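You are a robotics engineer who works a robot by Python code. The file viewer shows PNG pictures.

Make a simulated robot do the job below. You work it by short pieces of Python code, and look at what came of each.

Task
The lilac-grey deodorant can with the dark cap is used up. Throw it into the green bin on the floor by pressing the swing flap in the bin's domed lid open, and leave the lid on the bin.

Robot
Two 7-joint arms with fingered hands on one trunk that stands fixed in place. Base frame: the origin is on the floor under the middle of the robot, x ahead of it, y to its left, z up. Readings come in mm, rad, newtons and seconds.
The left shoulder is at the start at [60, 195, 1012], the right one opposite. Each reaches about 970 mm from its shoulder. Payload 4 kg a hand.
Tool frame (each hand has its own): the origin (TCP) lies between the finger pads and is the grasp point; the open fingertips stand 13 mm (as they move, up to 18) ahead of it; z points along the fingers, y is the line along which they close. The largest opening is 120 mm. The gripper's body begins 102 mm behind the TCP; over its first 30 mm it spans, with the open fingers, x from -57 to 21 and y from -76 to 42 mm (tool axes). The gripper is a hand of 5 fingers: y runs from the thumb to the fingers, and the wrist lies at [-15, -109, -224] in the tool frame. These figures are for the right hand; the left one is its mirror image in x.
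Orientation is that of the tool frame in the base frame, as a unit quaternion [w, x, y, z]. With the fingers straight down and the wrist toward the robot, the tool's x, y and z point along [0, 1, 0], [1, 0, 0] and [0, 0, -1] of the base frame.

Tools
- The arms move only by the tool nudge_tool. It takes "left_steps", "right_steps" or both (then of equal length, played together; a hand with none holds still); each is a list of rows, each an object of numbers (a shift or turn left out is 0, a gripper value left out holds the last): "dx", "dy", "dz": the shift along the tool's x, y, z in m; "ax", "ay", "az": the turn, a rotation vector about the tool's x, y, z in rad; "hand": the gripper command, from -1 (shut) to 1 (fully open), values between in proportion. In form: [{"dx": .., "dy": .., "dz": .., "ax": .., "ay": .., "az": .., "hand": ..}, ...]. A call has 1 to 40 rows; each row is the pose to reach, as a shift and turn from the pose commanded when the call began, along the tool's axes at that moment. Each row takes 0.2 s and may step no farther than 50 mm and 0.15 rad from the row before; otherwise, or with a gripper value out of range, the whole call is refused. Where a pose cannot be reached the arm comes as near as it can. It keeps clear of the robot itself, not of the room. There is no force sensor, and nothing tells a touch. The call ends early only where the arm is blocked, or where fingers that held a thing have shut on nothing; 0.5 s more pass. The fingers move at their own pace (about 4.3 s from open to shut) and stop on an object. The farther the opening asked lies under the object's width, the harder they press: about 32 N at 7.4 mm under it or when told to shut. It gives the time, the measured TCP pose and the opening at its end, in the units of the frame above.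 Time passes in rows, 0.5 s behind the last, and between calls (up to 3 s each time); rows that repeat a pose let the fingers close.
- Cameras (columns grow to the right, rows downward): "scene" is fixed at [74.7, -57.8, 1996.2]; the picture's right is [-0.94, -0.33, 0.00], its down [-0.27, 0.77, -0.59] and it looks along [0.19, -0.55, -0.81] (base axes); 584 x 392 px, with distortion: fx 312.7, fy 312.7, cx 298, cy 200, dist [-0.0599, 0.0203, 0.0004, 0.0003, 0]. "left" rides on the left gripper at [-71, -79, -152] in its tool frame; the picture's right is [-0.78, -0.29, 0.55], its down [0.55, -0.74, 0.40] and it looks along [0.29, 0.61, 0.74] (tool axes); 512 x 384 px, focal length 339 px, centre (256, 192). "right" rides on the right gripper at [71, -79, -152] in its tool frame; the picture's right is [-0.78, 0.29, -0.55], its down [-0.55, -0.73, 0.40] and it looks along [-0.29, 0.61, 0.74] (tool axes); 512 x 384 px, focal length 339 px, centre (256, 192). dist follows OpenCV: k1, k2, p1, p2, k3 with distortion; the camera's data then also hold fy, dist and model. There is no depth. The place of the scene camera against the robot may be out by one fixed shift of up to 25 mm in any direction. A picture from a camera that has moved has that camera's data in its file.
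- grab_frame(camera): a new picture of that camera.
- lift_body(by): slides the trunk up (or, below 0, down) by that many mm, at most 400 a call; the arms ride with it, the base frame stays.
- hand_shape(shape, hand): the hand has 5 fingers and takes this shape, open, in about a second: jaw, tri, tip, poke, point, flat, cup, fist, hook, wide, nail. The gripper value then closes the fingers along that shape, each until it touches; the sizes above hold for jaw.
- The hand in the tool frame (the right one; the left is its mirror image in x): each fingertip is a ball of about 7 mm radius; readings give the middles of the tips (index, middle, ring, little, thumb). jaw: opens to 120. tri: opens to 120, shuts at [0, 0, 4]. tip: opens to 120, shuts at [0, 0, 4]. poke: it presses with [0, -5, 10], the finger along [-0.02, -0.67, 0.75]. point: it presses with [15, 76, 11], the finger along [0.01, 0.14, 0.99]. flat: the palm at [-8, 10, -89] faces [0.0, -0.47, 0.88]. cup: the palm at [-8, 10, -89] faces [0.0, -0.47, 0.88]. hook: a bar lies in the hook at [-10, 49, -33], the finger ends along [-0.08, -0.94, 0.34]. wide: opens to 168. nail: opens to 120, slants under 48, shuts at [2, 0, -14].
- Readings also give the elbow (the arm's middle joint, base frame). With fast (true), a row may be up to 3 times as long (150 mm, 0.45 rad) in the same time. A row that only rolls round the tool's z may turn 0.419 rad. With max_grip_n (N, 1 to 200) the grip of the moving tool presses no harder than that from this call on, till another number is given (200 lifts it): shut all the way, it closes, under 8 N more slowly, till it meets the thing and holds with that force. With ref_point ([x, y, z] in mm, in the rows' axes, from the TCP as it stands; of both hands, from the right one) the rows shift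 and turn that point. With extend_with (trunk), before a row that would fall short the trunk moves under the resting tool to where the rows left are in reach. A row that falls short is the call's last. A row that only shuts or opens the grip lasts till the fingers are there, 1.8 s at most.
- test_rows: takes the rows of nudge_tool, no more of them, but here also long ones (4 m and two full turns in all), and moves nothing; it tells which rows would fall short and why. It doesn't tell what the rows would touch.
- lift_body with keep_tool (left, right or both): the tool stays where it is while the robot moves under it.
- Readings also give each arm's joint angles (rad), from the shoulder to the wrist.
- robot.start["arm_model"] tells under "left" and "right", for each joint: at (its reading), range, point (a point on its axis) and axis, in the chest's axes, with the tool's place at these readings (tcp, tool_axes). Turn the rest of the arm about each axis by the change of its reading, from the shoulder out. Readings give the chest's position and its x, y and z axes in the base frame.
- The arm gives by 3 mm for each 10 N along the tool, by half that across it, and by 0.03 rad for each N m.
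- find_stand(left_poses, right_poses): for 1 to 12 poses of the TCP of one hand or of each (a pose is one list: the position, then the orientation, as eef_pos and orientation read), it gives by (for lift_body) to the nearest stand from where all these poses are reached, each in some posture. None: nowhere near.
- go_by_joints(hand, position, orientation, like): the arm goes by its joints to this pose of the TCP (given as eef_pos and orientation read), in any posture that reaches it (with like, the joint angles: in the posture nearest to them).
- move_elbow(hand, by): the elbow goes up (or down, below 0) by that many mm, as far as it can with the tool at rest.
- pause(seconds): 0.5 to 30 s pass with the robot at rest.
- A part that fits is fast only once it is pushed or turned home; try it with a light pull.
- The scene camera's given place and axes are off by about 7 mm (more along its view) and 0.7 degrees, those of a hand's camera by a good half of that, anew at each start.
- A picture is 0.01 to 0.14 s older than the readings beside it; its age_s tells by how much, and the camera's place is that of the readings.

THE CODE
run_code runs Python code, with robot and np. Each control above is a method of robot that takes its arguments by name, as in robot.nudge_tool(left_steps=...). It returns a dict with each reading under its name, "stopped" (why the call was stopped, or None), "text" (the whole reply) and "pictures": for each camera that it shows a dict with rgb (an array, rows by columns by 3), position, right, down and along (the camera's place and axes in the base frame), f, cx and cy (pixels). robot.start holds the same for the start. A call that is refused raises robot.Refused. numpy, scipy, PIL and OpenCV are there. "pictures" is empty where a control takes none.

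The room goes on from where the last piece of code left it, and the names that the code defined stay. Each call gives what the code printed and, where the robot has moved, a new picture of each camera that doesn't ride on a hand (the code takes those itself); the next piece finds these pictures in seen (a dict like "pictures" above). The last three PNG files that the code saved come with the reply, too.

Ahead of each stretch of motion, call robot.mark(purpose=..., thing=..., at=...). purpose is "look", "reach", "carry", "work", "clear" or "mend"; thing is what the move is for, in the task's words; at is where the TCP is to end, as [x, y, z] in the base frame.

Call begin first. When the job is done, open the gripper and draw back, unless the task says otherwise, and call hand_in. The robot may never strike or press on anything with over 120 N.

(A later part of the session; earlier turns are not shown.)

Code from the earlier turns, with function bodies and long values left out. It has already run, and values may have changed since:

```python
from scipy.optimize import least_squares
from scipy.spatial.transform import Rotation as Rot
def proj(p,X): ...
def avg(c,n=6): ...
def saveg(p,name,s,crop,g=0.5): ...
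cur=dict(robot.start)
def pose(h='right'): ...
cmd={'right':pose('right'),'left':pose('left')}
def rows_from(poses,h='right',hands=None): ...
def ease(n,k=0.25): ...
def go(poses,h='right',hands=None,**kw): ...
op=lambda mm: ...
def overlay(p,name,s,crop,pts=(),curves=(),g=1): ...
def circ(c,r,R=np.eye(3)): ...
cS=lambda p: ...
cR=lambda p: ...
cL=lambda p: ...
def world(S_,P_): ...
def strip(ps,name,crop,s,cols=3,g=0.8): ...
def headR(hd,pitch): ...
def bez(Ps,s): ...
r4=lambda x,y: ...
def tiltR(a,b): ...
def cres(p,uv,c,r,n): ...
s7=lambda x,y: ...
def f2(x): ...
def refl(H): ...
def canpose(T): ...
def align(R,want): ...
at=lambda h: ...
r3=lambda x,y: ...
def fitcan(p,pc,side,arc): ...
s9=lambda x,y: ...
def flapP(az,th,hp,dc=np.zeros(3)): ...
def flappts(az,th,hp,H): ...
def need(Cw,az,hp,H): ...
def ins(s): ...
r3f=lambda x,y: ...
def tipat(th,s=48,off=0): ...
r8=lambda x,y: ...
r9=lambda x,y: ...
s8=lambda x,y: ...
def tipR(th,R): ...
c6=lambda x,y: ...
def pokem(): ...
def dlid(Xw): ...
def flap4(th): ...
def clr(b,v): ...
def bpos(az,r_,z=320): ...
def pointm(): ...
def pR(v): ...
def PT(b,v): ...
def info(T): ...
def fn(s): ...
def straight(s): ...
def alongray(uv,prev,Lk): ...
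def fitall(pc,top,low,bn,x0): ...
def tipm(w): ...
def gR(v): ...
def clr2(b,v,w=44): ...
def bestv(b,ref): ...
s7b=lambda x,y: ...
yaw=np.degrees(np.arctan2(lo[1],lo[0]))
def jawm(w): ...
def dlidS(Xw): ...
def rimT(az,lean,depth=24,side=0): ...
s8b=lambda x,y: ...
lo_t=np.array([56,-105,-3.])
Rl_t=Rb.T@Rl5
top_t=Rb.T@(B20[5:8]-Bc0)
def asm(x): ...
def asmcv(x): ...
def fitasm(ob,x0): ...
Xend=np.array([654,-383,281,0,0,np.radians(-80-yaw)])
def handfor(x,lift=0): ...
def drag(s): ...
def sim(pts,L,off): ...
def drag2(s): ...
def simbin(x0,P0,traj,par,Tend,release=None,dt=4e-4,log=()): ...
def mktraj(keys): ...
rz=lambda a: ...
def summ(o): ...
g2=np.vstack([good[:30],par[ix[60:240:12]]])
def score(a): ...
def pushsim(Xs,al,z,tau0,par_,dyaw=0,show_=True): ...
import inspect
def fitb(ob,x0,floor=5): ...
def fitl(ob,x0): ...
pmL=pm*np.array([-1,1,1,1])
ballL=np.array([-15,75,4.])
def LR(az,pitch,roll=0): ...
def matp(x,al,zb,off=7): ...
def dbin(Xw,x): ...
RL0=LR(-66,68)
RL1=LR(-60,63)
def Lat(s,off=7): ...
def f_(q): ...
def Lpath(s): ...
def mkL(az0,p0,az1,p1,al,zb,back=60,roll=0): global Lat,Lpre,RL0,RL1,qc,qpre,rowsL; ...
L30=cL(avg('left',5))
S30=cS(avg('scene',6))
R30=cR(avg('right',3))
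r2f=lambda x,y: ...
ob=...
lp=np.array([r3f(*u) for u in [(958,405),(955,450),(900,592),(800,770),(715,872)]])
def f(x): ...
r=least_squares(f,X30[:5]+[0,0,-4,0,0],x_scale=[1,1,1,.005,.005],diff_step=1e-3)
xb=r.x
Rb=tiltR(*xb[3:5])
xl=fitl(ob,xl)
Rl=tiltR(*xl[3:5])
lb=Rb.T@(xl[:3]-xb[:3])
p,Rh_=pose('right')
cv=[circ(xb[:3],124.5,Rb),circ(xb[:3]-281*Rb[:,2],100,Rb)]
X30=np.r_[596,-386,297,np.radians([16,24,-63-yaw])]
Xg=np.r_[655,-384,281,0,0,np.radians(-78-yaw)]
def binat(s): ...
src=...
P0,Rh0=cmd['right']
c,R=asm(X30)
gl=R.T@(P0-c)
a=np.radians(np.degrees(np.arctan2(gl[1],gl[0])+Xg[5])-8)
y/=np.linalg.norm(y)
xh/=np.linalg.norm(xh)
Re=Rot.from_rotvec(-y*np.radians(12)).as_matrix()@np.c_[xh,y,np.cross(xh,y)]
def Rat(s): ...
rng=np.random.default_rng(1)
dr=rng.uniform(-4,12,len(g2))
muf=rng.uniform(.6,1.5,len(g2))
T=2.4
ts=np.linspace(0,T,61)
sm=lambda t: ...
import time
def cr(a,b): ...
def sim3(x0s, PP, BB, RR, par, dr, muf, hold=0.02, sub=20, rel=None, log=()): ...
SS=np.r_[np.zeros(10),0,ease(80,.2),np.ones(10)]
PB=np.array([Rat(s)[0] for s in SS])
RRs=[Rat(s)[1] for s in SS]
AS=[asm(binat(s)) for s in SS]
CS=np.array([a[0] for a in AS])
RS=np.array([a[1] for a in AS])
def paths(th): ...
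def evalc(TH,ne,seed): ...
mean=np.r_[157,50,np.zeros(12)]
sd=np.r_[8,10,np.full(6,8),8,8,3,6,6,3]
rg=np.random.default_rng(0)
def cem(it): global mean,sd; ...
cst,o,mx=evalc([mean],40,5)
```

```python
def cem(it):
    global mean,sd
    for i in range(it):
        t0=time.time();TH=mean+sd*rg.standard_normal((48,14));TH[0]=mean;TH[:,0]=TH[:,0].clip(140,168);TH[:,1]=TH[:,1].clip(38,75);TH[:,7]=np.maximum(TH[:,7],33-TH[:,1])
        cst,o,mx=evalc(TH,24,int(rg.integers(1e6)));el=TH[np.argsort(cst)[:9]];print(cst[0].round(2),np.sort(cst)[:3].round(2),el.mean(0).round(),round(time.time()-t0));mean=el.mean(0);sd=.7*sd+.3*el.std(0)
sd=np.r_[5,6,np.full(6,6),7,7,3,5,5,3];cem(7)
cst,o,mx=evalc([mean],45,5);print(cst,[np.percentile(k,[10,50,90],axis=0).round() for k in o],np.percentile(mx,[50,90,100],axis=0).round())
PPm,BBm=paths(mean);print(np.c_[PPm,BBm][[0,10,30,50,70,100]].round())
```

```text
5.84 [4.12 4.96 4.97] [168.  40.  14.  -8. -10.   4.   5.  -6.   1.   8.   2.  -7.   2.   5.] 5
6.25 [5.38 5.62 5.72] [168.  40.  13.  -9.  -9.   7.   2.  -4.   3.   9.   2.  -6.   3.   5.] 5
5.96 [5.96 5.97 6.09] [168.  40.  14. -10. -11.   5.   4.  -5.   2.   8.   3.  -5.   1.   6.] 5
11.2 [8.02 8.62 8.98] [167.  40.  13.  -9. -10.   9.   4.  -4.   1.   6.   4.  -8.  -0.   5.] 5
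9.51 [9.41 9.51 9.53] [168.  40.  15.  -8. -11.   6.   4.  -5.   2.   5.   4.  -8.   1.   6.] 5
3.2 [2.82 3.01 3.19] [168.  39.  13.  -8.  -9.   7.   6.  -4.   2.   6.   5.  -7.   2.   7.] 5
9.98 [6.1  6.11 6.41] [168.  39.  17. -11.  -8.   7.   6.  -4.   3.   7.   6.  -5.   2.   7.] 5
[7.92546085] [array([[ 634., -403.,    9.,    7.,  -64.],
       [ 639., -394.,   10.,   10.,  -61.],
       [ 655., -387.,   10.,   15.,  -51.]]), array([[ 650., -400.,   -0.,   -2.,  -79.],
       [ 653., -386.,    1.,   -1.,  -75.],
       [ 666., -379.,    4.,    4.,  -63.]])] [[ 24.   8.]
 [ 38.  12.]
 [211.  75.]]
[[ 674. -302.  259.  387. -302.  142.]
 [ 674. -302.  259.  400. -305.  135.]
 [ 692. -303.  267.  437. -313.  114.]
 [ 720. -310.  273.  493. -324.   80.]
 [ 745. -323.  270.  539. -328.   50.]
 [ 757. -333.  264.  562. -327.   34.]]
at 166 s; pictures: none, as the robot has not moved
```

```python
th=np.r_[165,41,12,-7,-9,6,4,-4,2,6,4,-6,2,5];cst,o,mx=evalc([th],45,5);print(cst,[np.percentile(k,[10,50,90],axis=0).round() for k in o],np.percentile(mx,[50,90,100],axis=0).round())
PPm,BBm=paths(th);itp=lambda A,s:np.array([np.interp(s,SS[10:91],A[10:91,i]) for i in range(3)])
def Lat(s):
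    R=Rot.from_rotvec(Rot.from_matrix(RL1@RL0.T).as_rotvec()*s).as_matrix()@RL0;return itp(BBm,s)-R@ballL,R
bnow=cmd['left'][0]+cmd['left'][1]@ballL
for az0 in (-87,-90,-93):
    RL0=LR(az0,70);RL1=LR(-68,66)
    app=[(np.array(b,float)-RL0@ballL,RL0) for b in [(407,-228,163),(393,-262,153),(391,-290,144)]]+[Lat(0)]
    ss=[.04,.12,.21,.3,.39,.46,.5]
    Lr=app+[Lat(s) for s in ss];Rr=[cmd['right']]*4+[(itp(PPm,s),Rat(s)[1]) for s in ss]
    print(az0,[dbin(world(pmL,P),X30).min().round() for P in app],[dbin(world(pmL,Lat(s))[8:],binat(s)).min().round() for s in (0,.5,1)],world(pmL,app[2])[-7].round())
    print(robot.test_rows(left_steps=rows_from(Lr+[Lat(1)],'left'),right_steps=rows_from(Rr+[Rat(1)],'right'))['text'][:200])
for s in (0,.5,1):
    c,R=asm(binat(s));O4=c+R@(top_t*[.9,.9,1]);Rl4=R@Rl_t;W=world(jawm(10),Rat(s));print(dlidS(W).min().round(),(870-W[:,0]-W[:,3]).min().round())
```

```text
[7.43538892] [array([[ 629., -404.,    8.,    8.,  -66.],
       [ 634., -391.,    9.,   10.,  -63.],
       [ 663., -383.,    9.,   20.,  -47.]]), array([[ 650., -404.,   -0.,   -1.,  -79.],
       [ 653., -386.,    0.,   -0.,  -75.],
       [ 675., -379.,    3.,    9.,  -58.]])] [[26.  7.]
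 [43. 10.]
 [49. 12.]]
-87 [np.float64(41.0), np.float64(28.0), np.float64(16.0), np.float64(2.0)] [np.float64(10.0), np.float64(-2.0), np.float64(11.0)] [325. -95. 238.  25.]
every row is in reach
left fingertips at the last pose, as now bent (base frame): [[564.0, -324.0, 35.0], [545.0, -214.0, 67.0], [557.0, -205.0, 72.0], [568.0, -199.0, 77.0], [544.0, -288.0, 56.0]]
ri
-90 [np.float64(41.0), np.float64(28.0), np.float64(16.0), np.float64(2.0)] [np.float64(6.0), np.float64(-2.0), np.float64(11.0)] [335. -92. 238.  25.]
every row is in reach
left fingertips at the last pose, as now bent (base frame): [[564.0, -324.0, 35.0], [545.0, -214.0, 67.0], [557.0, -205.0, 72.0], [568.0, -199.0, 77.0], [544.0, -288.0, 56.0]]
ri
-93 [np.float64(41.0), np.float64(28.0), np.float64(16.0), np.float64(2.0)] [np.float64(2.0), np.float64(-3.0), np.float64(11.0)] [345. -89. 238.  25.]
every row is in reach
left fingertips at the last pose, as now bent (base frame): [[564.0, -324.0, 35.0], [545.0, -214.0, 67.0], [557.0, -205.0, 72.0], [568.0, -199.0, 77.0], [544.0, -288.0, 56.0]]
ri
23.0 132.0
19.0 91.0
14.0 54.0
at 166 s; pictures: scene
```

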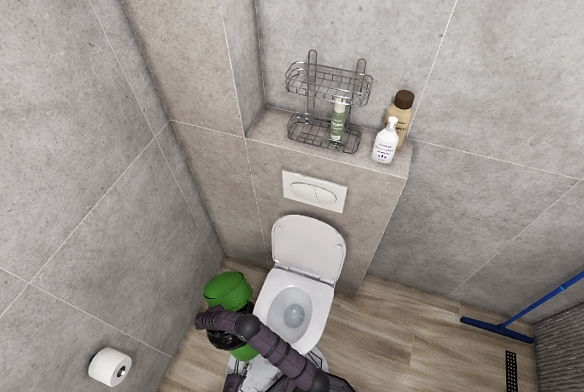

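```python
RL0=LR(-87,70);RL1=LR(-58,64)
def Lat(s):
    R=Rot.from_rotvec(Rot.from_matrix(RL1@RL0.T).as_rotvec()*(1-(1-s)**2)).as_matrix()@RL0;return itp(BBm,s)-R@ballL,R
app=[(np.array(b,float)-RL0@ballL,RL0) for b in [(407,-228,163),(393,-262,153),(391,-290,144)]]+[Lat(0)]
ss=[.05,.12,.21,.3,.39,.46,.5]
Lr=app+[Lat(s) for s in ss];Rr=[cmd['right']]*4+[(itp(PPm,s),Rat(s)[1]) for s in ss]
def go2(Lr,Rr,lh=None,rh=None,**kw):
    r=robot.nudge_tool(left_steps=rows_from(Lr,'left',lh),right_steps=rows_from(Rr,'right',rh),**kw);cur.update(r);print('stopped',r['stopped'],r['time'])
    for h,P in (('left',Lr),('right',Rr)):
        cmd[h]=(np.array(P[-1][0],float),P[-1][1]) if not r['stopped'] else pose(h);p,R=pose(h)
        print(h,p,'err',(p-P[-1][0]).round(1),Rot.from_matrix(R@P[-1][1].T).as_rotvec().round(3),r[h+'_opening'],r[h+'_fingertips'],r[h+'_joint angles'])
    if r['stopped']: print(r['text'])
    return r
t=robot.test_rows(left_steps=rows_from(Lr,'left'),right_steps=rows_from(Rr,'right'))['text'];print(t[:150])
if t.startswith('every row'):
    robot.mark(purpose='mend',thing='green bin',at=[float(v) for v in Lr[-1][0].round()])
    go2(Lr,Rr)
    L31=cL(avg('left',3));S31=cS(avg('scene',4));R31=cR(avg('right',2));xx=binat(.5)
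    overlay(L31,'l.png',2,(0,0,512,384),curves=asmcv(xx)[:2],g=.7)
    overlay(S31,'s.png',8,(185,255,305,392),curves=asmcv(xx),g=.7)
    overlay(R31,'r.png',2,(0,0,512,384),curves=asmcv(xx)[:1],g=.6)
```

```text
every row is in reach
left fingertips at the last pose, as now bent (base frame): [[490.0, -316.0, 81.0], [466.0, -207.0, 112.0], [478.0, -197.0, 116.
stopped None 168.4
left [ 472.6 -246.2   51.6] err [-1.5 -0.3 -3.5] [ 0.004  0.003 -0.007] 114.2 [[-13.2, 74.3, 4.1], [8.8, -11.0, -68.6], [23.7, -13.1, -75.3], [35.9, -12.2, -80.2], [-20.2, 46.0, -30.9]] [-0.592, 1.74, -0.106, 1.56, -0.442, -0.949, -0.168]
right [ 719.2 -309.6  270.8] err [0.6 1.4 1.4] [ 0.002 -0.006  0.008] 6.9 [[5.5, 19.2, 3.5], [-12.5, 17.4, 5.8], [-27.4, 15.4, -4.1], [-41.3, 16.7, -15.0], [3.1, 1.6, 2.1]] [-0.017, 0.972, -0.291, 1.365, 0.487, 0.183, -1.11]
at 169 s; pictures: scene, l.png, s.png, r.png
```

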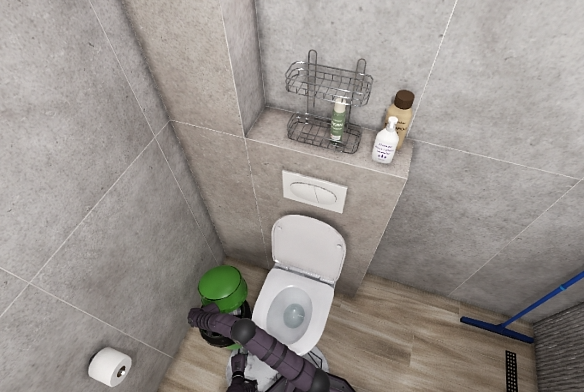

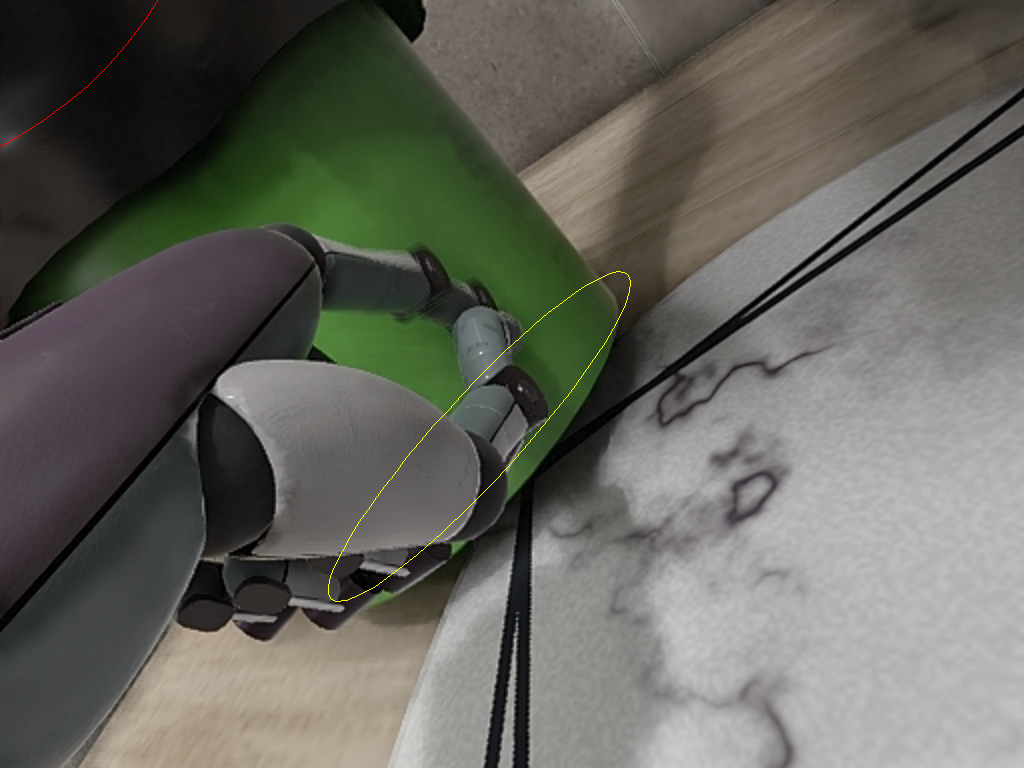

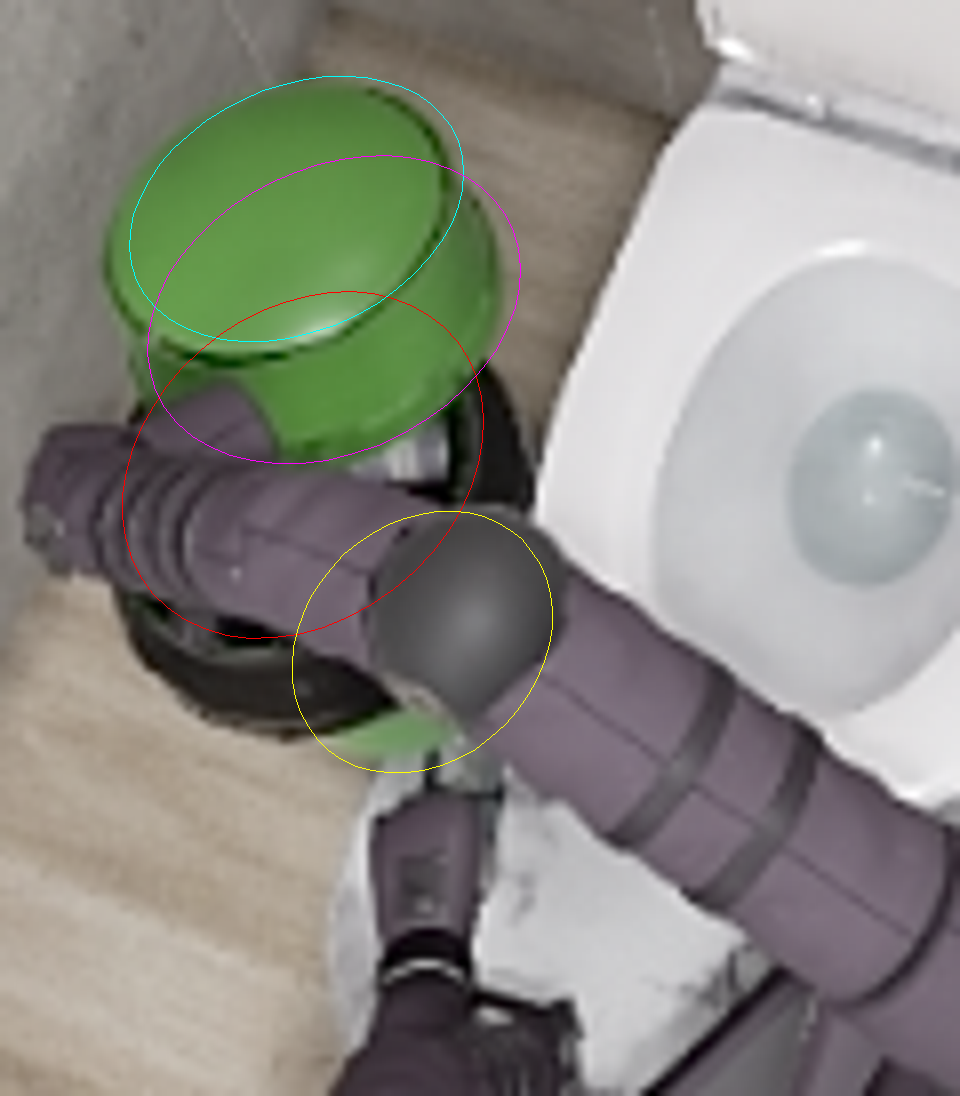

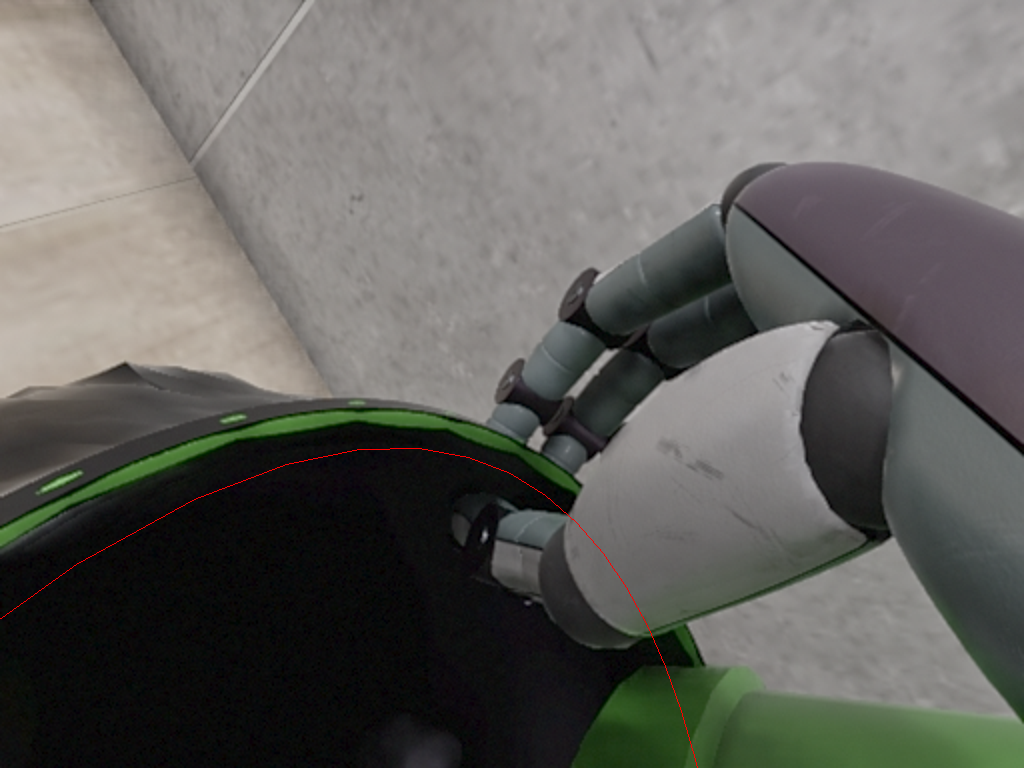

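```python
def fitall(ob,Lc,lp,x0,xl0):
    def f(x):
        c=x[:3];Rb=tiltR(*x[3:5]);n=Rb[:,2];D={'rim':(c,124.5,n),'base':(c-n*281,100,n)}
        a=np.linspace(0,2*np.pi,3000);C=proj(Lc,c-n*281+101*(np.outer(np.cos(a),Rb[:,0])+np.outer(np.sin(a),Rb[:,1])))
        return [cres(p,u,*D[k])*w for p,k,us,w in ob if k in D for u in us]+[np.linalg.norm(C-u,axis=1).min() for u in lp]+[(c[2]-281*n[2]-100*np.hypot(n[0],n[1]))/3]
    r=least_squares(f,x0[:5],x_scale=[1,1,1,.005,.005],diff_step=1e-3);xb=r.x;Rb=tiltR(*xb[3:5]);print('BIN',xb[:3].round(),np.degrees(xb[3:]).round(1),'base',(xb[:3]-281*Rb[:,2]).round(),r.fun.round(1))
    xl=fitl(ob,xl0);Rl=tiltR(*xl[3:5]);lb=Rb.T@(xl[:3]-xb[:3]);print('lid top in bin',lb.round(),np.degrees(np.arctan2(lb[1],lb[0])).round(),(Rb.T@(xl[:3]-106*Rl[:,2]-xb[:3])).round())
    for h in ('right','left'):
        p,Rh_=pose(h)
        for t in np.array(cur[h+'_fingertips'])[[0,1,4]]:
            b=Rb.T@(p+Rh_@t-xb[:3]);print(h,b.round(),np.hypot(*b[:2]).round(),np.degrees(np.arctan2(b[1],b[0])).round())
    return xb,xl
ob=[(R31,'rim',[r2f(*u) for u in [(5,530),(120,472),(240,428),(350,411),(450,420),(530,452),(578,485),(688,630),(704,662)]],0.7),
(S31,'top',[s8b(*u) for u in [(370,92),(430,135),(445,200),(395,295),(320,345),(230,360),(150,335),(110,275)]],1),
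(S31,'low',[s8b(*u) for u in [(500,295),(465,385),(400,440),(310,470)]],1),
(S31,'base',[s8b(*u) for u in [(390,762),(335,748)]],.5)]
c,R=asm(binat(.5))
xb,xl=fitall(ob,L31,[r2f(*u) for u in [(618,310),(600,375),(550,455),(470,540),(385,600)]],binat(.5),np.r_[c+R@top_t,.27,.2])
L31=cL(avg('left',1));Rb=tiltR(*xb[3:5]);cv=[circ(xb[:3],124.5,Rb),circ(xb[:3]-281*Rb[:,2],100,Rb)]
overlay(L31,'l.png',2,(0,0,512,384),curves=cv+[circ([314,-237,5],247)],g=.7)
```

```text
BIN [ 623. -375.  296.] [4.3 5.8] base [ 594. -354.   17.] [-2.4 -1.7 -0.7  0.2  1.2  1.9  2.5  4.5  5.4  2.3 -0.2  5.9  2.6  2.8  2.4  1.7  1.6]
LID top [ 692. -511.  371.] low [ 674. -486.  269.] tilt [13.7  9.7] res [-0.2 -0.3 -0.6 -0.3  0.8 -0.4 -0.   0.9 -0.4  2.3  0.8 -2.7  0.1  0.2 -0. ]
lid top in bin [  61. -130.   91.] -65.0 [  53. -113.  -13.]
right [115.  75. -25.] 137.0 33.0
right [120.  58. -21.] 134.0 26.0
right [ 99.  66. -23.] 120.0 34.0
left [-111.   43. -234.] 119.0 159.0
left [-138.  152. -213.] 205.0 132.0
left [-136.   78. -219.] 156.0 150.0
at 169 s; pictures: l.png
```

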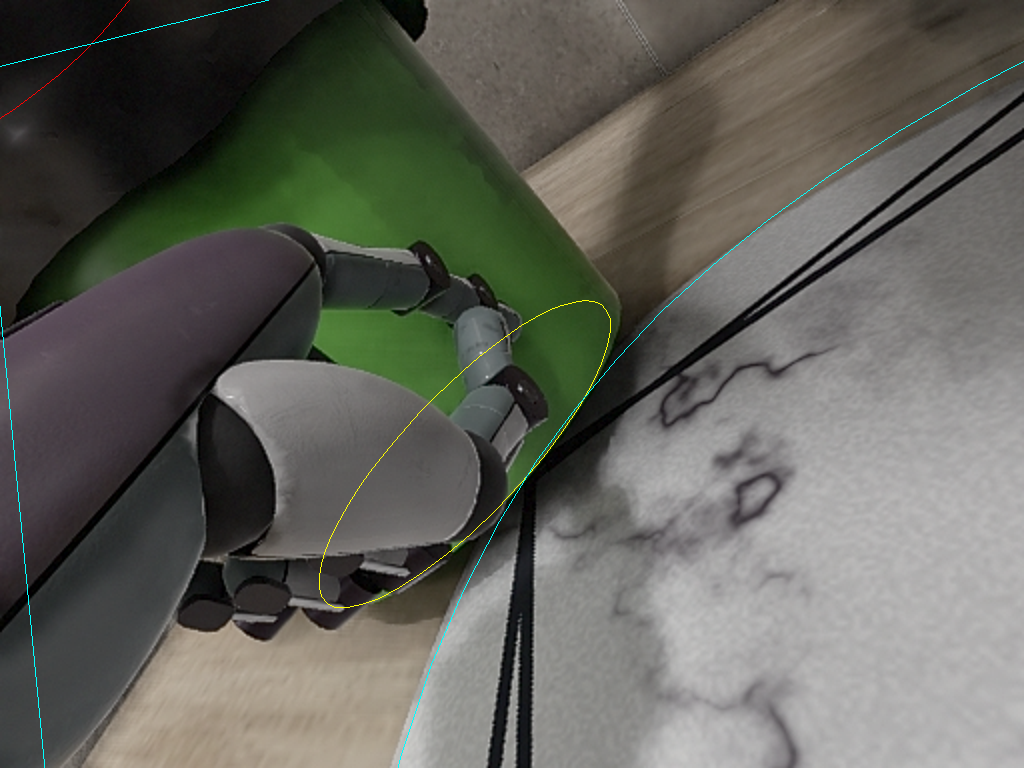

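```python
X30_=X30.copy();X30=np.r_[626,-375,292,np.radians([4.3,6.5,-65-yaw])];Xg=np.r_[655,-384,281,0,0,np.radians(-77-yaw)]
def binat(s):
    x=X30+(Xg-X30)*s;n=tiltR(*x[3:5])[:,2];x[2]=281*n[2]+100*np.hypot(n[0],n[1])+2.7;return x
X30[2]=binat(0)[2]
P0,Rh0=cmd['right'];c,R=asm(X30);gl=R.T@(P0-c);bnow=cmd['left'][0]+cmd['left'][1]@ballL;bl=R.T@(bnow-c);print(gl,bl,np.hypot(*bl[:2]))
def Rat(s):
    c,R=asm(binat(s));return c+R@gl,Rot.from_rotvec(Rot.from_matrix(Re@Rh0.T).as_rotvec()*s).as_matrix()@Rh0
PB=np.array([Rat(s)[0] for s in SS]);RRs=[Rat(s)[1] for s in SS];AS=[asm(binat(s)) for s in SS];CS=np.array([a[0] for a in AS]);RS=np.array([a[1] for a in AS])
def paths(th):
    b=(4*SS*(1-SS))[:,None];s=SS[:,None];return PB+b*th[8:11]+s*th[11:14],CS+RS@bl+b*th[2:5]+s*th[5:8]
dr0=np.hypot(*bl[:2])-107-.087*(bl[2]+281)
exec(inspect.getsource(evalc).replace('np.linspace(-3,9,ne)','np.linspace(dr0-2,dr0+1,ne)'))
mean=np.r_[160,47,np.zeros(12)];sd=np.r_[0,0,3,3,2,6,6,3,3,3,2,6,6,3]
cst,o,mx=evalc([mean],45,5);print(cst,np.percentile(o[-1],[10,50,90],axis=0).round(),np.percentile(mx,[50,90,100],axis=0).round())
cem(4)
cst,o,mx=evalc([mean],45,5);print(cst,np.percentile(o[-1],[10,50,90],axis=0).round(),np.percentile(mx,[50,90,100],axis=0).round())
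PPm,BBm=paths(mean);print(np.c_[PPm,BBm][[0,30,50,70,100]].round())
c,R=asm(Xg);O4=c+R@top_t;Rl4=R@Rl_t;W=world(jawm(10),(PPm[-1],Re));print(dlidS(W).min().round(),(870-W[:,0]-W[:,3]).min().round())
```

```text
[ 91.51098683  67.46322176 -19.31944973] [-113.39331369   36.49563989 -230.09342599] 119.12168282970215
[1.69185178] [[ 652. -383.    0.   -0.  -80.]
 [ 654. -382.    0.    0.  -78.]
 [ 654. -378.    1.    0.  -77.]] [[19.  7.]
 [39. 10.]
 [58. 11.]]
1.64 [1.44 1.45 1.64] [160.  47.   2.   1.  -1.   4.  -1.  -1.  -0.   0.   0.   0.   3.   2.] 5
1.92 [1.81 1.82 1.92] [160.  47.   1.   1.  -1.   4.   0.  -1.  -1.   0.   1.   2.   0.   3.] 5
1.07 [1.03 1.07 1.08] [160.  47.   2.   1.  -1.   3.  -2.  -1.  -2.   1.   2.  -0.  -2.   2.] 5
1.52 [1.28 1.45 1.52] [160.  47.   3.   1.  -1.   2.  -1.  -3.  -3.   1.   2.   0.  -3.   3.] 5
[0.95823104] [[ 652. -385.   -0.   -0.  -81.]
 [ 654. -384.    0.   -0.  -79.]
 [ 654. -381.    1.   -0.  -78.]] [[11.  5.]
 [22.  7.]
 [49. 10.]]
[[ 719. -311.  269.  490. -316.   82.]
 [ 725. -317.  270.  504. -316.   76.]
 [ 738. -327.  270.  525. -316.   66.]
 [ 752. -339.  269.  546. -318.   56.]
 [ 761. -346.  267.  557. -320.   51.]]
16.0 55.0
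at 169 s; pictures: none, as the robot has not moved
```

```python
ss=ease(6,.25);RLn=cmd['left'][1]
Rs=[Rot.from_rotvec(Rot.from_matrix(RL1@RLn.T).as_rotvec()*s).as_matrix()@RLn for s in ss]
Lr=[(itp(BBm,s)+s*np.array([-2,0,0])-R@ballL,R) for s,R in zip(ss,Rs)];Rr=[(itp(PPm,s)-[0,0,1.5*s],Rat(s)[1]) for s in ss]
t=robot.test_rows(left_steps=rows_from(Lr,'left'),right_steps=rows_from(Rr,'right'))['text'];print(t[:150])
if t.startswith('every row'):
    robot.mark(purpose='mend',thing='green bin',at=[float(v) for v in Lr[-1][0].round()])
    go2(Lr,Rr)
    L32=cL(avg('left',2));S32=cS(avg('scene',4));R32=cR(avg('right',2));xx=Xend
    overlay(L32,'l.png',2,(0,0,512,384),curves=asmcv(xx)[:2],g=.7)
    overlay(S32,'s.png',8,(185,255,305,392),curves=asmcv(xx),g=.7)
    overlay(R32,'r.png',2,(0,0,512,384),curves=asmcv(xx)[:1],g=.6)
```

```text
every row is in reach
left fingertips at the last pose, as now bent (base frame): [[556.0, -322.0, 52.0], [517.0, -215.0, 77.0], [527.0, -203.0, 82.0]
stopped None 171.0
left [ 530.5 -252.2   20. ] err [-0.3  1.4 -1.7] [ 0.001 -0.002  0.001] 114.2 [[-13.6, 75.0, 4.6], [8.8, -11.0, -68.6], [23.7, -13.1, -75.3], [35.9, -12.2, -80.2], [-20.2, 46.0, -30.9]] [-0.538, 1.874, -0.105, 1.283, -0.377, -0.867, -0.131]
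right [ 761.8 -345.7  269.2] err [0.7 0.4 3.5] [-0.001 -0.012  0.003] 7.2 [[4.5, 19.2, 3.6], [-11.9, 17.1, 4.2], [-26.5, 14.2, -2.1], [-41.3, 16.7, -15.0], [4.0, 0.9, 3.2]] [0.009, 1.066, -0.337, 1.192, 0.497, 0.178, -1.011]
at 171 s; pictures: scene, l.png, s.png, r.png
```

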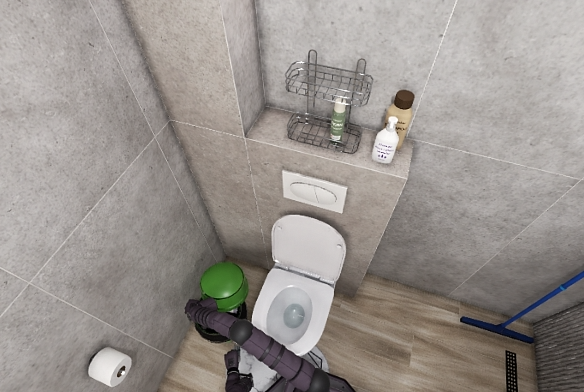

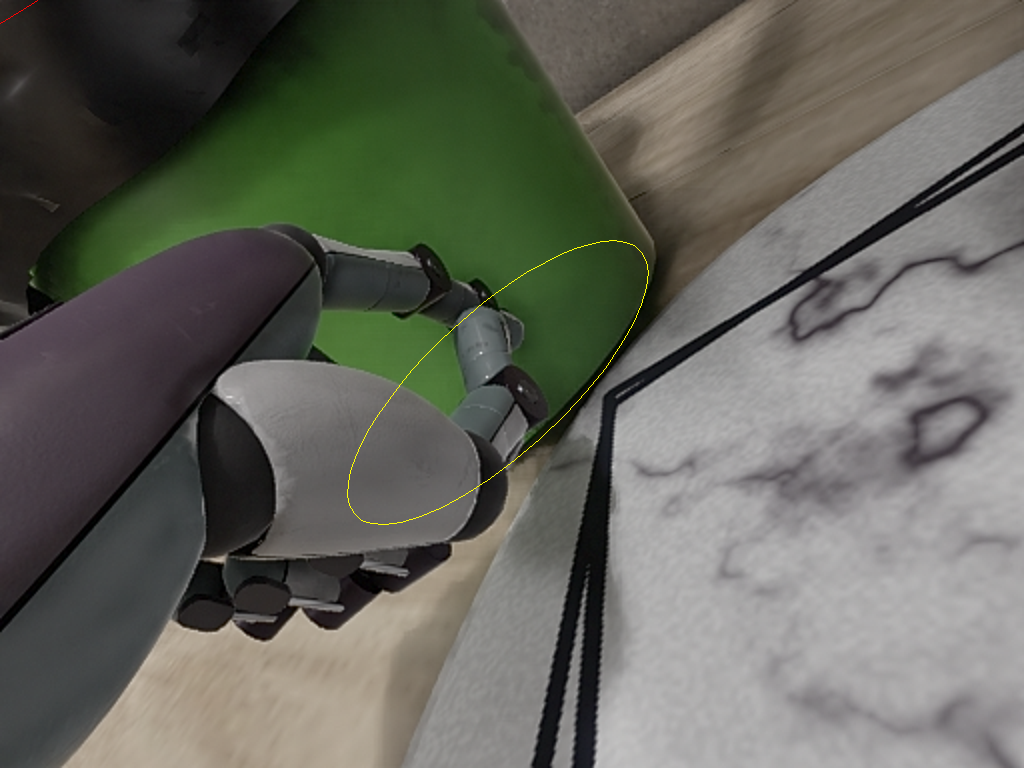

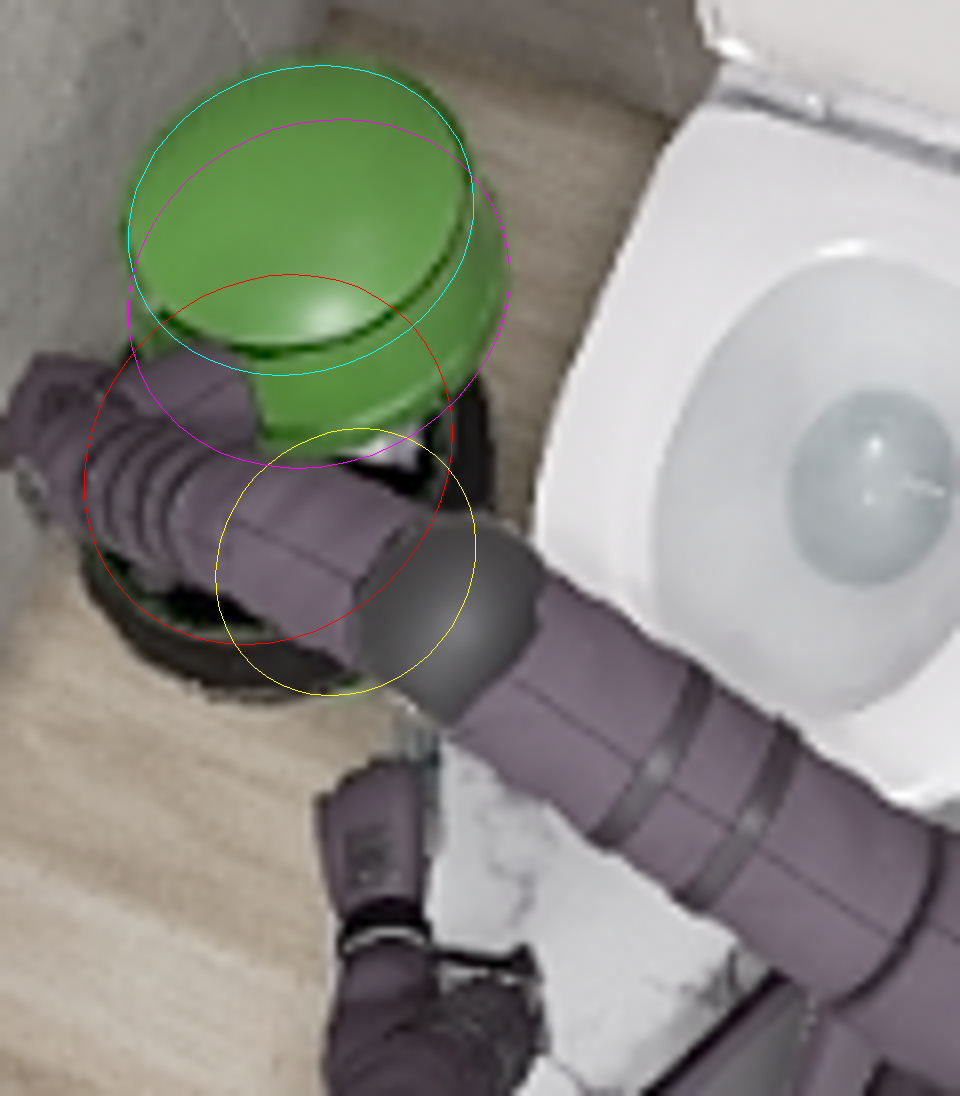

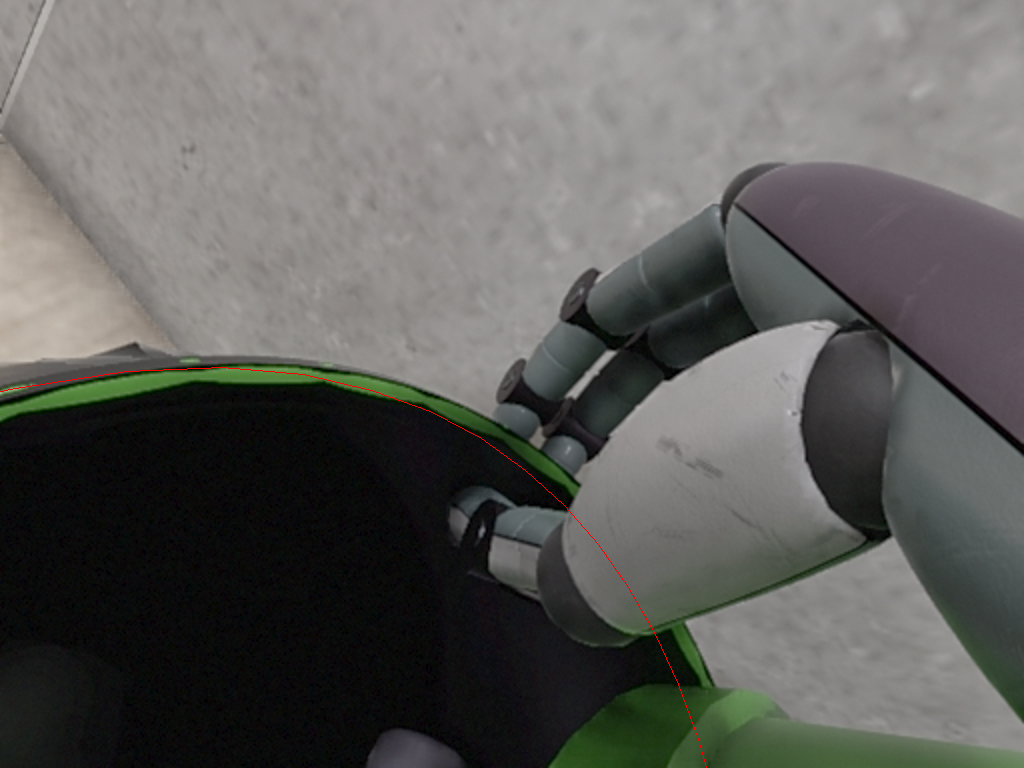

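```python
ob=[(R32,'rim',[r2f(*u) for u in [(5,410),(100,388),(200,375),(320,375),(420,395),(500,432),(575,488),(682,630),(708,680)]],0.7),
(S32,'top',[s8b(*u) for u in [(400,78),(455,130),(465,200),(420,290),(350,338),(260,350),(170,320),(125,230)]],1),
(S32,'low',[s8b(*u) for u in [(508,280),(480,370),(420,425),(330,458)]],1)]
c,R=asm(Xend)
xb,xl=fitall(ob,L32,[r2f(*u) for u in [(656,255),(645,315),(600,375),(560,415),(528,445)]],Xend+[0,0,0,.01,.01,0],np.r_[c+R@top_t,.14,.0])
O4=xl[:3];Rl4=tiltR(*xl[3:5]);X32=np.r_[xb,Xend[5]]
Pr,Rr_=cmd['right'];Pl,Rl__=cmd['left']
Rf=lambda s:(bez([Pr,Pr+[-3,12,110],Pr+[-40,70,190],np.array([620,-200,520.])],s),Rr_)
RLf=LR(-45,72)
Lf=lambda s:(bez([Pl,Pl+[-55,75,15],np.array([480,-40,150.]),np.array([500,40,300.])],s),Rot.from_rotvec(Rot.from_matrix(RLf@Rl__.T).as_rotvec()*s).as_matrix()@Rl__)
for s in np.linspace(0,1,9):
    W=world(jawm(44),Rf(s));Wl=world(pmL,Lf(s));print(round(s,2),Rf(s)[0].round(),'lid',dlidS(W).min().round(),dlidS(W).argmin(),'wall',(870-W[:,0]-W[:,3]).min().round(),'| L',Lf(s)[0].round(),dbin(Wl,X32).min().round(),Wl[-7,:3].round())
ss=ease(12,.3);Rr=[cmd['right']]+[Rf(s) for s in ss];Lr=[cmd['left']]+[Lf(s) for s in ss]
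print(max(np.linalg.norm(a[0]-b[0]) for P in (Rr,Lr) for a,b in zip(P,P[1:])))
print(robot.test_rows(left_steps=rows_from(Lr,'left'),right_steps=rows_from(Rr,'right'))['text'][:250])
S0=robot.start['pictures']['scene'];saveg(S0,'s0.png',8,(185,255,305,392),g=.7)
```

```text
BIN [ 667. -385.  276.] [-4.9  0.7] base [ 663. -409.   -4.] [-0.3 -0.6 -0.6  0.1  1.3  1.9  2.7  3.6  4.3  3.1  6.   2.8  0.9  1.1 -4.3]
LID top [ 676. -519.  392.] low [ 670. -496.  288.] tilt [12.7  3.5] res [ 1.3 -0.1 -2.3 -0.5  1.5 -1.1 -0.5 -0.6 -1.8  2.1  1.3 -0.6  0.1 -0.1  0.1]
lid top in bin [   9. -144.  104.] -87.0 [   3. -112.    3.]
right [113.  49.  -5.] 123.0 23.0
right [115.  33.  -3.] 120.0 16.0
right [95. 43. -6.] 105.0 24.0
left [-108.   86. -222.] 138.0 141.0
left [-148.  188. -185.] 239.0 128.0
left [-136.  116. -200.] 179.0 140.0
0.0 [ 761. -346.  266.] lid 8.0 106 wall 45.0 | L [ 531. -254.   22.] 25.0 [ 398. -174.  124.]
0.12 [ 758. -339.  306.] lid 17.0 99 wall 48.0 | L [ 513. -223.   32.] 56.0 [ 379. -149.  136.]
0.25 [ 752. -329.  343.] lid 35.0 96 wall 54.0 | L [ 500. -187.   50.] 75.0 [ 365. -119.  157.]
0.38 [ 742. -315.  378.] lid 56.0 96 wall 64.0 | L [ 492. -149.   77.] 89.0 [356. -85. 186.]
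0.5 [ 727. -297.  410.] lid 81.0 96 wall 79.0 | L [ 487. -109.  110.] 110.0 [351. -51. 222.]
0.62 [ 708. -276.  440.] lid 110.0 96 wall 98.0 | L [486. -68. 150.] 141.0 [350. -16. 264.]
0.75 [ 684. -253.  469.] lid 140.0 72 wall 122.0 | L [489. -29. 195.] 171.0 [352.  18. 311.]
0.88 [ 655. -228.  495.] lid 172.0 72 wall 151.0 | L [493.   7. 246.] 207.0 [357.  49. 364.]
1.0 [ 620. -200.  520.] lid 209.0 48 wall 186.0 | L [500.  40. 300.] 250.0 [363.  76. 420.]
57.1494172038183
every row is in reach
left fingertips at the last pose, as now bent (base frame): [[541.0, -22.0, 318.0], [484.0, 69.0, 360.0], [492.0, 83.0, 365.0], [500.0, 91.0, 370.0], [510.0, 2.0, 342.0]]
right fingertips at the last pose, as now bent (base fram
at 171 s; pictures: scene, s0.png
```

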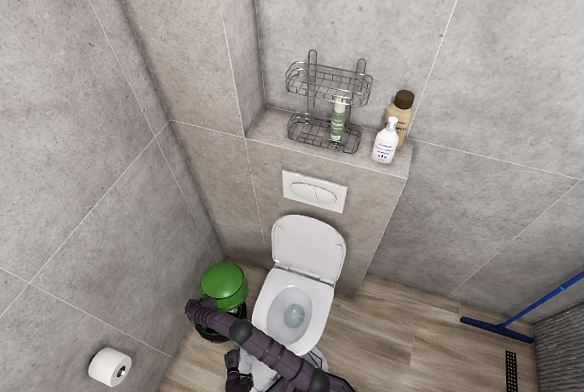

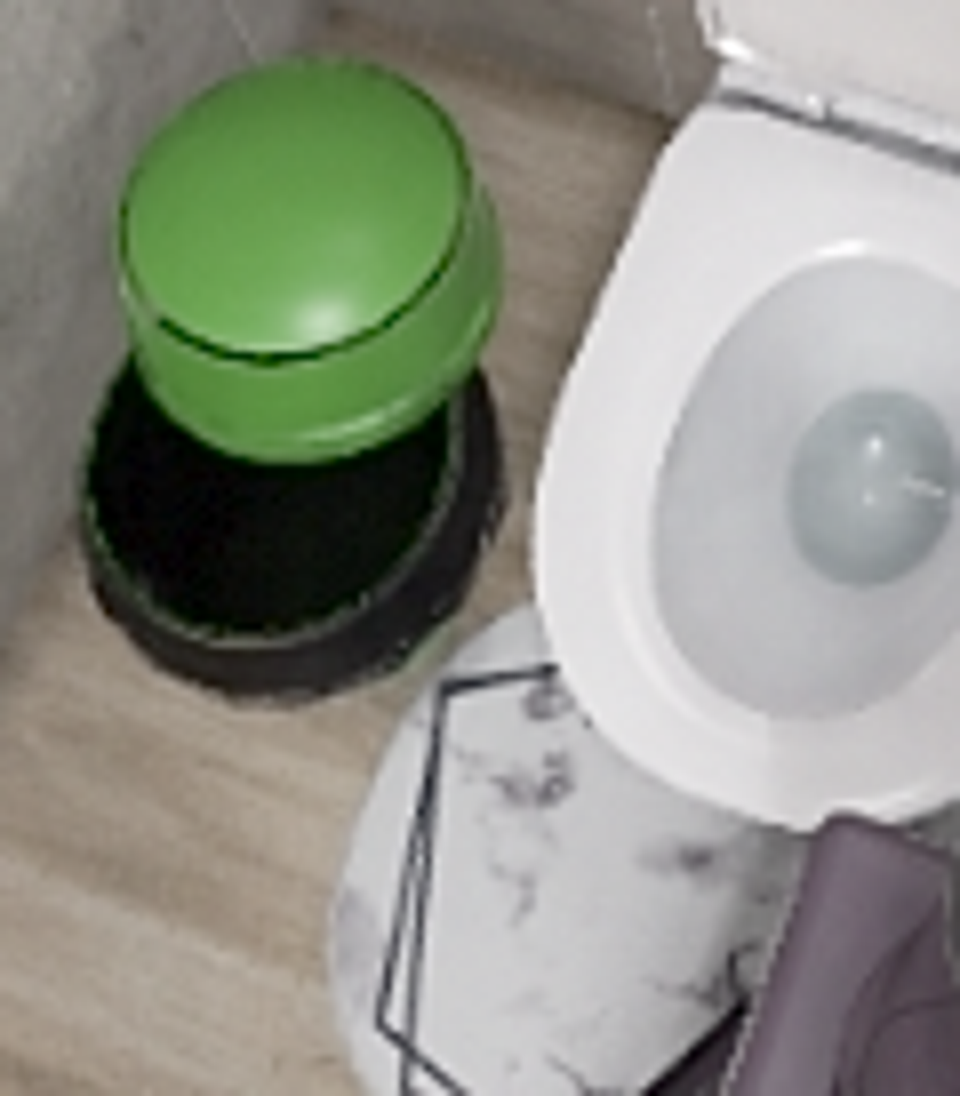

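```python
Rf=lambda s:(bez([Pr,Pr+[8,16,110],Pr+[-40,70,190],np.array([620,-190,520.])],s),Rr_)
Lf=lambda s:(bez([Pl,Pl+[-55,75,15],np.array([480,-40,140.]),np.array([500,40,270.])],s),Rot.from_rotvec(Rot.from_matrix(RLf@Rl__.T).as_rotvec()*s).as_matrix()@Rl__)
ss=ease(14,.3);Rr=[cmd['right']]+[Rf(s) for s in ss];Lr=[cmd['left']]+[Lf(s) for s in ss]
print(max(np.linalg.norm(a[0]-b[0]) for P in (Rr,Lr) for a,b in zip(P,P[1:])))
robot.mark(purpose='clear',thing='green bin',at=[620,-190,520])
r=go([cmd['right']],'right',hands=[op(42)])
ft=np.array(cur['right_fingertips'])
if not r['stopped'] and ft[0,1]>24 and ft[4,1]<-18:
    go2(Lr[1:],Rr[1:],rh=[None if s<.33 else 1 for s in ss])
S33=cS(avg('scene',6));R33=cR(avg('right',2));L33=cL(avg('left',3))
saveg(S33,'s.png',8,(185,255,305,392),g=.7);overlay(L33,'l.png',2,(0,0,512,384),curves=asmcv(Xend),g=.7);overlay(R33,'r.png',2,(0,0,512,384),g=.6)
```

```text
46.53032346381413
stopped None t 173.3
  eef_pos [760.9, -344.9, 266.0]
  orientation [0.09, 0.596, 0.796, -0.054]
  opening 42.6
  shape jaw
  fingertips [[5.7, 27.8, 5.3], [-11.2, 27.9, 4.8], [-28.2, 28.5, 0.4], [-42.2, 31.3, -14.6], [0.0, -28.5, 5.0]]
  joint angles [0.003, 1.077, -0.349, 1.185, 0.496, 0.19, -0.997]
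  elbow [387.2, -252.2, 712.8]
  chest [-0.9, -2.3, 592.8] [-13.0, 577.0]
  err [-0.2  1.2  0.3] [ 0.001 -0.001 -0.001]
stopped None 177.7
left [500.   40.  267.6] err [ 0.   0.  -2.4] [-0.003  0.003  0.002] 114.2 [[-15.5, 75.9, 3.5], [8.8, -11.0, -68.6], [23.7, -13.1, -75.3], [35.9, -12.2, -80.2], [-20.2, 46.0, -30.9]] [0.138, 0.81, 0.229, 2.368, -0.339, -0.689, -0.6]
right [ 620.4 -191.8  518.1] err [ 0.4 -1.8 -1.9] [-0.001 -0.003 -0.001] 111.4 [[6.0, 67.3, 4.5], [-10.9, 66.9, 5.1], [-28.4, 68.2, 0.0], [-43.3, 69.7, -17.9], [0.4, -67.5, 0.9]] [-1.068, 0.654, -1.093, 1.84, 0.466, 0.323, -0.606]
at 179 s; pictures: scene, s.png, l.png, r.png
```

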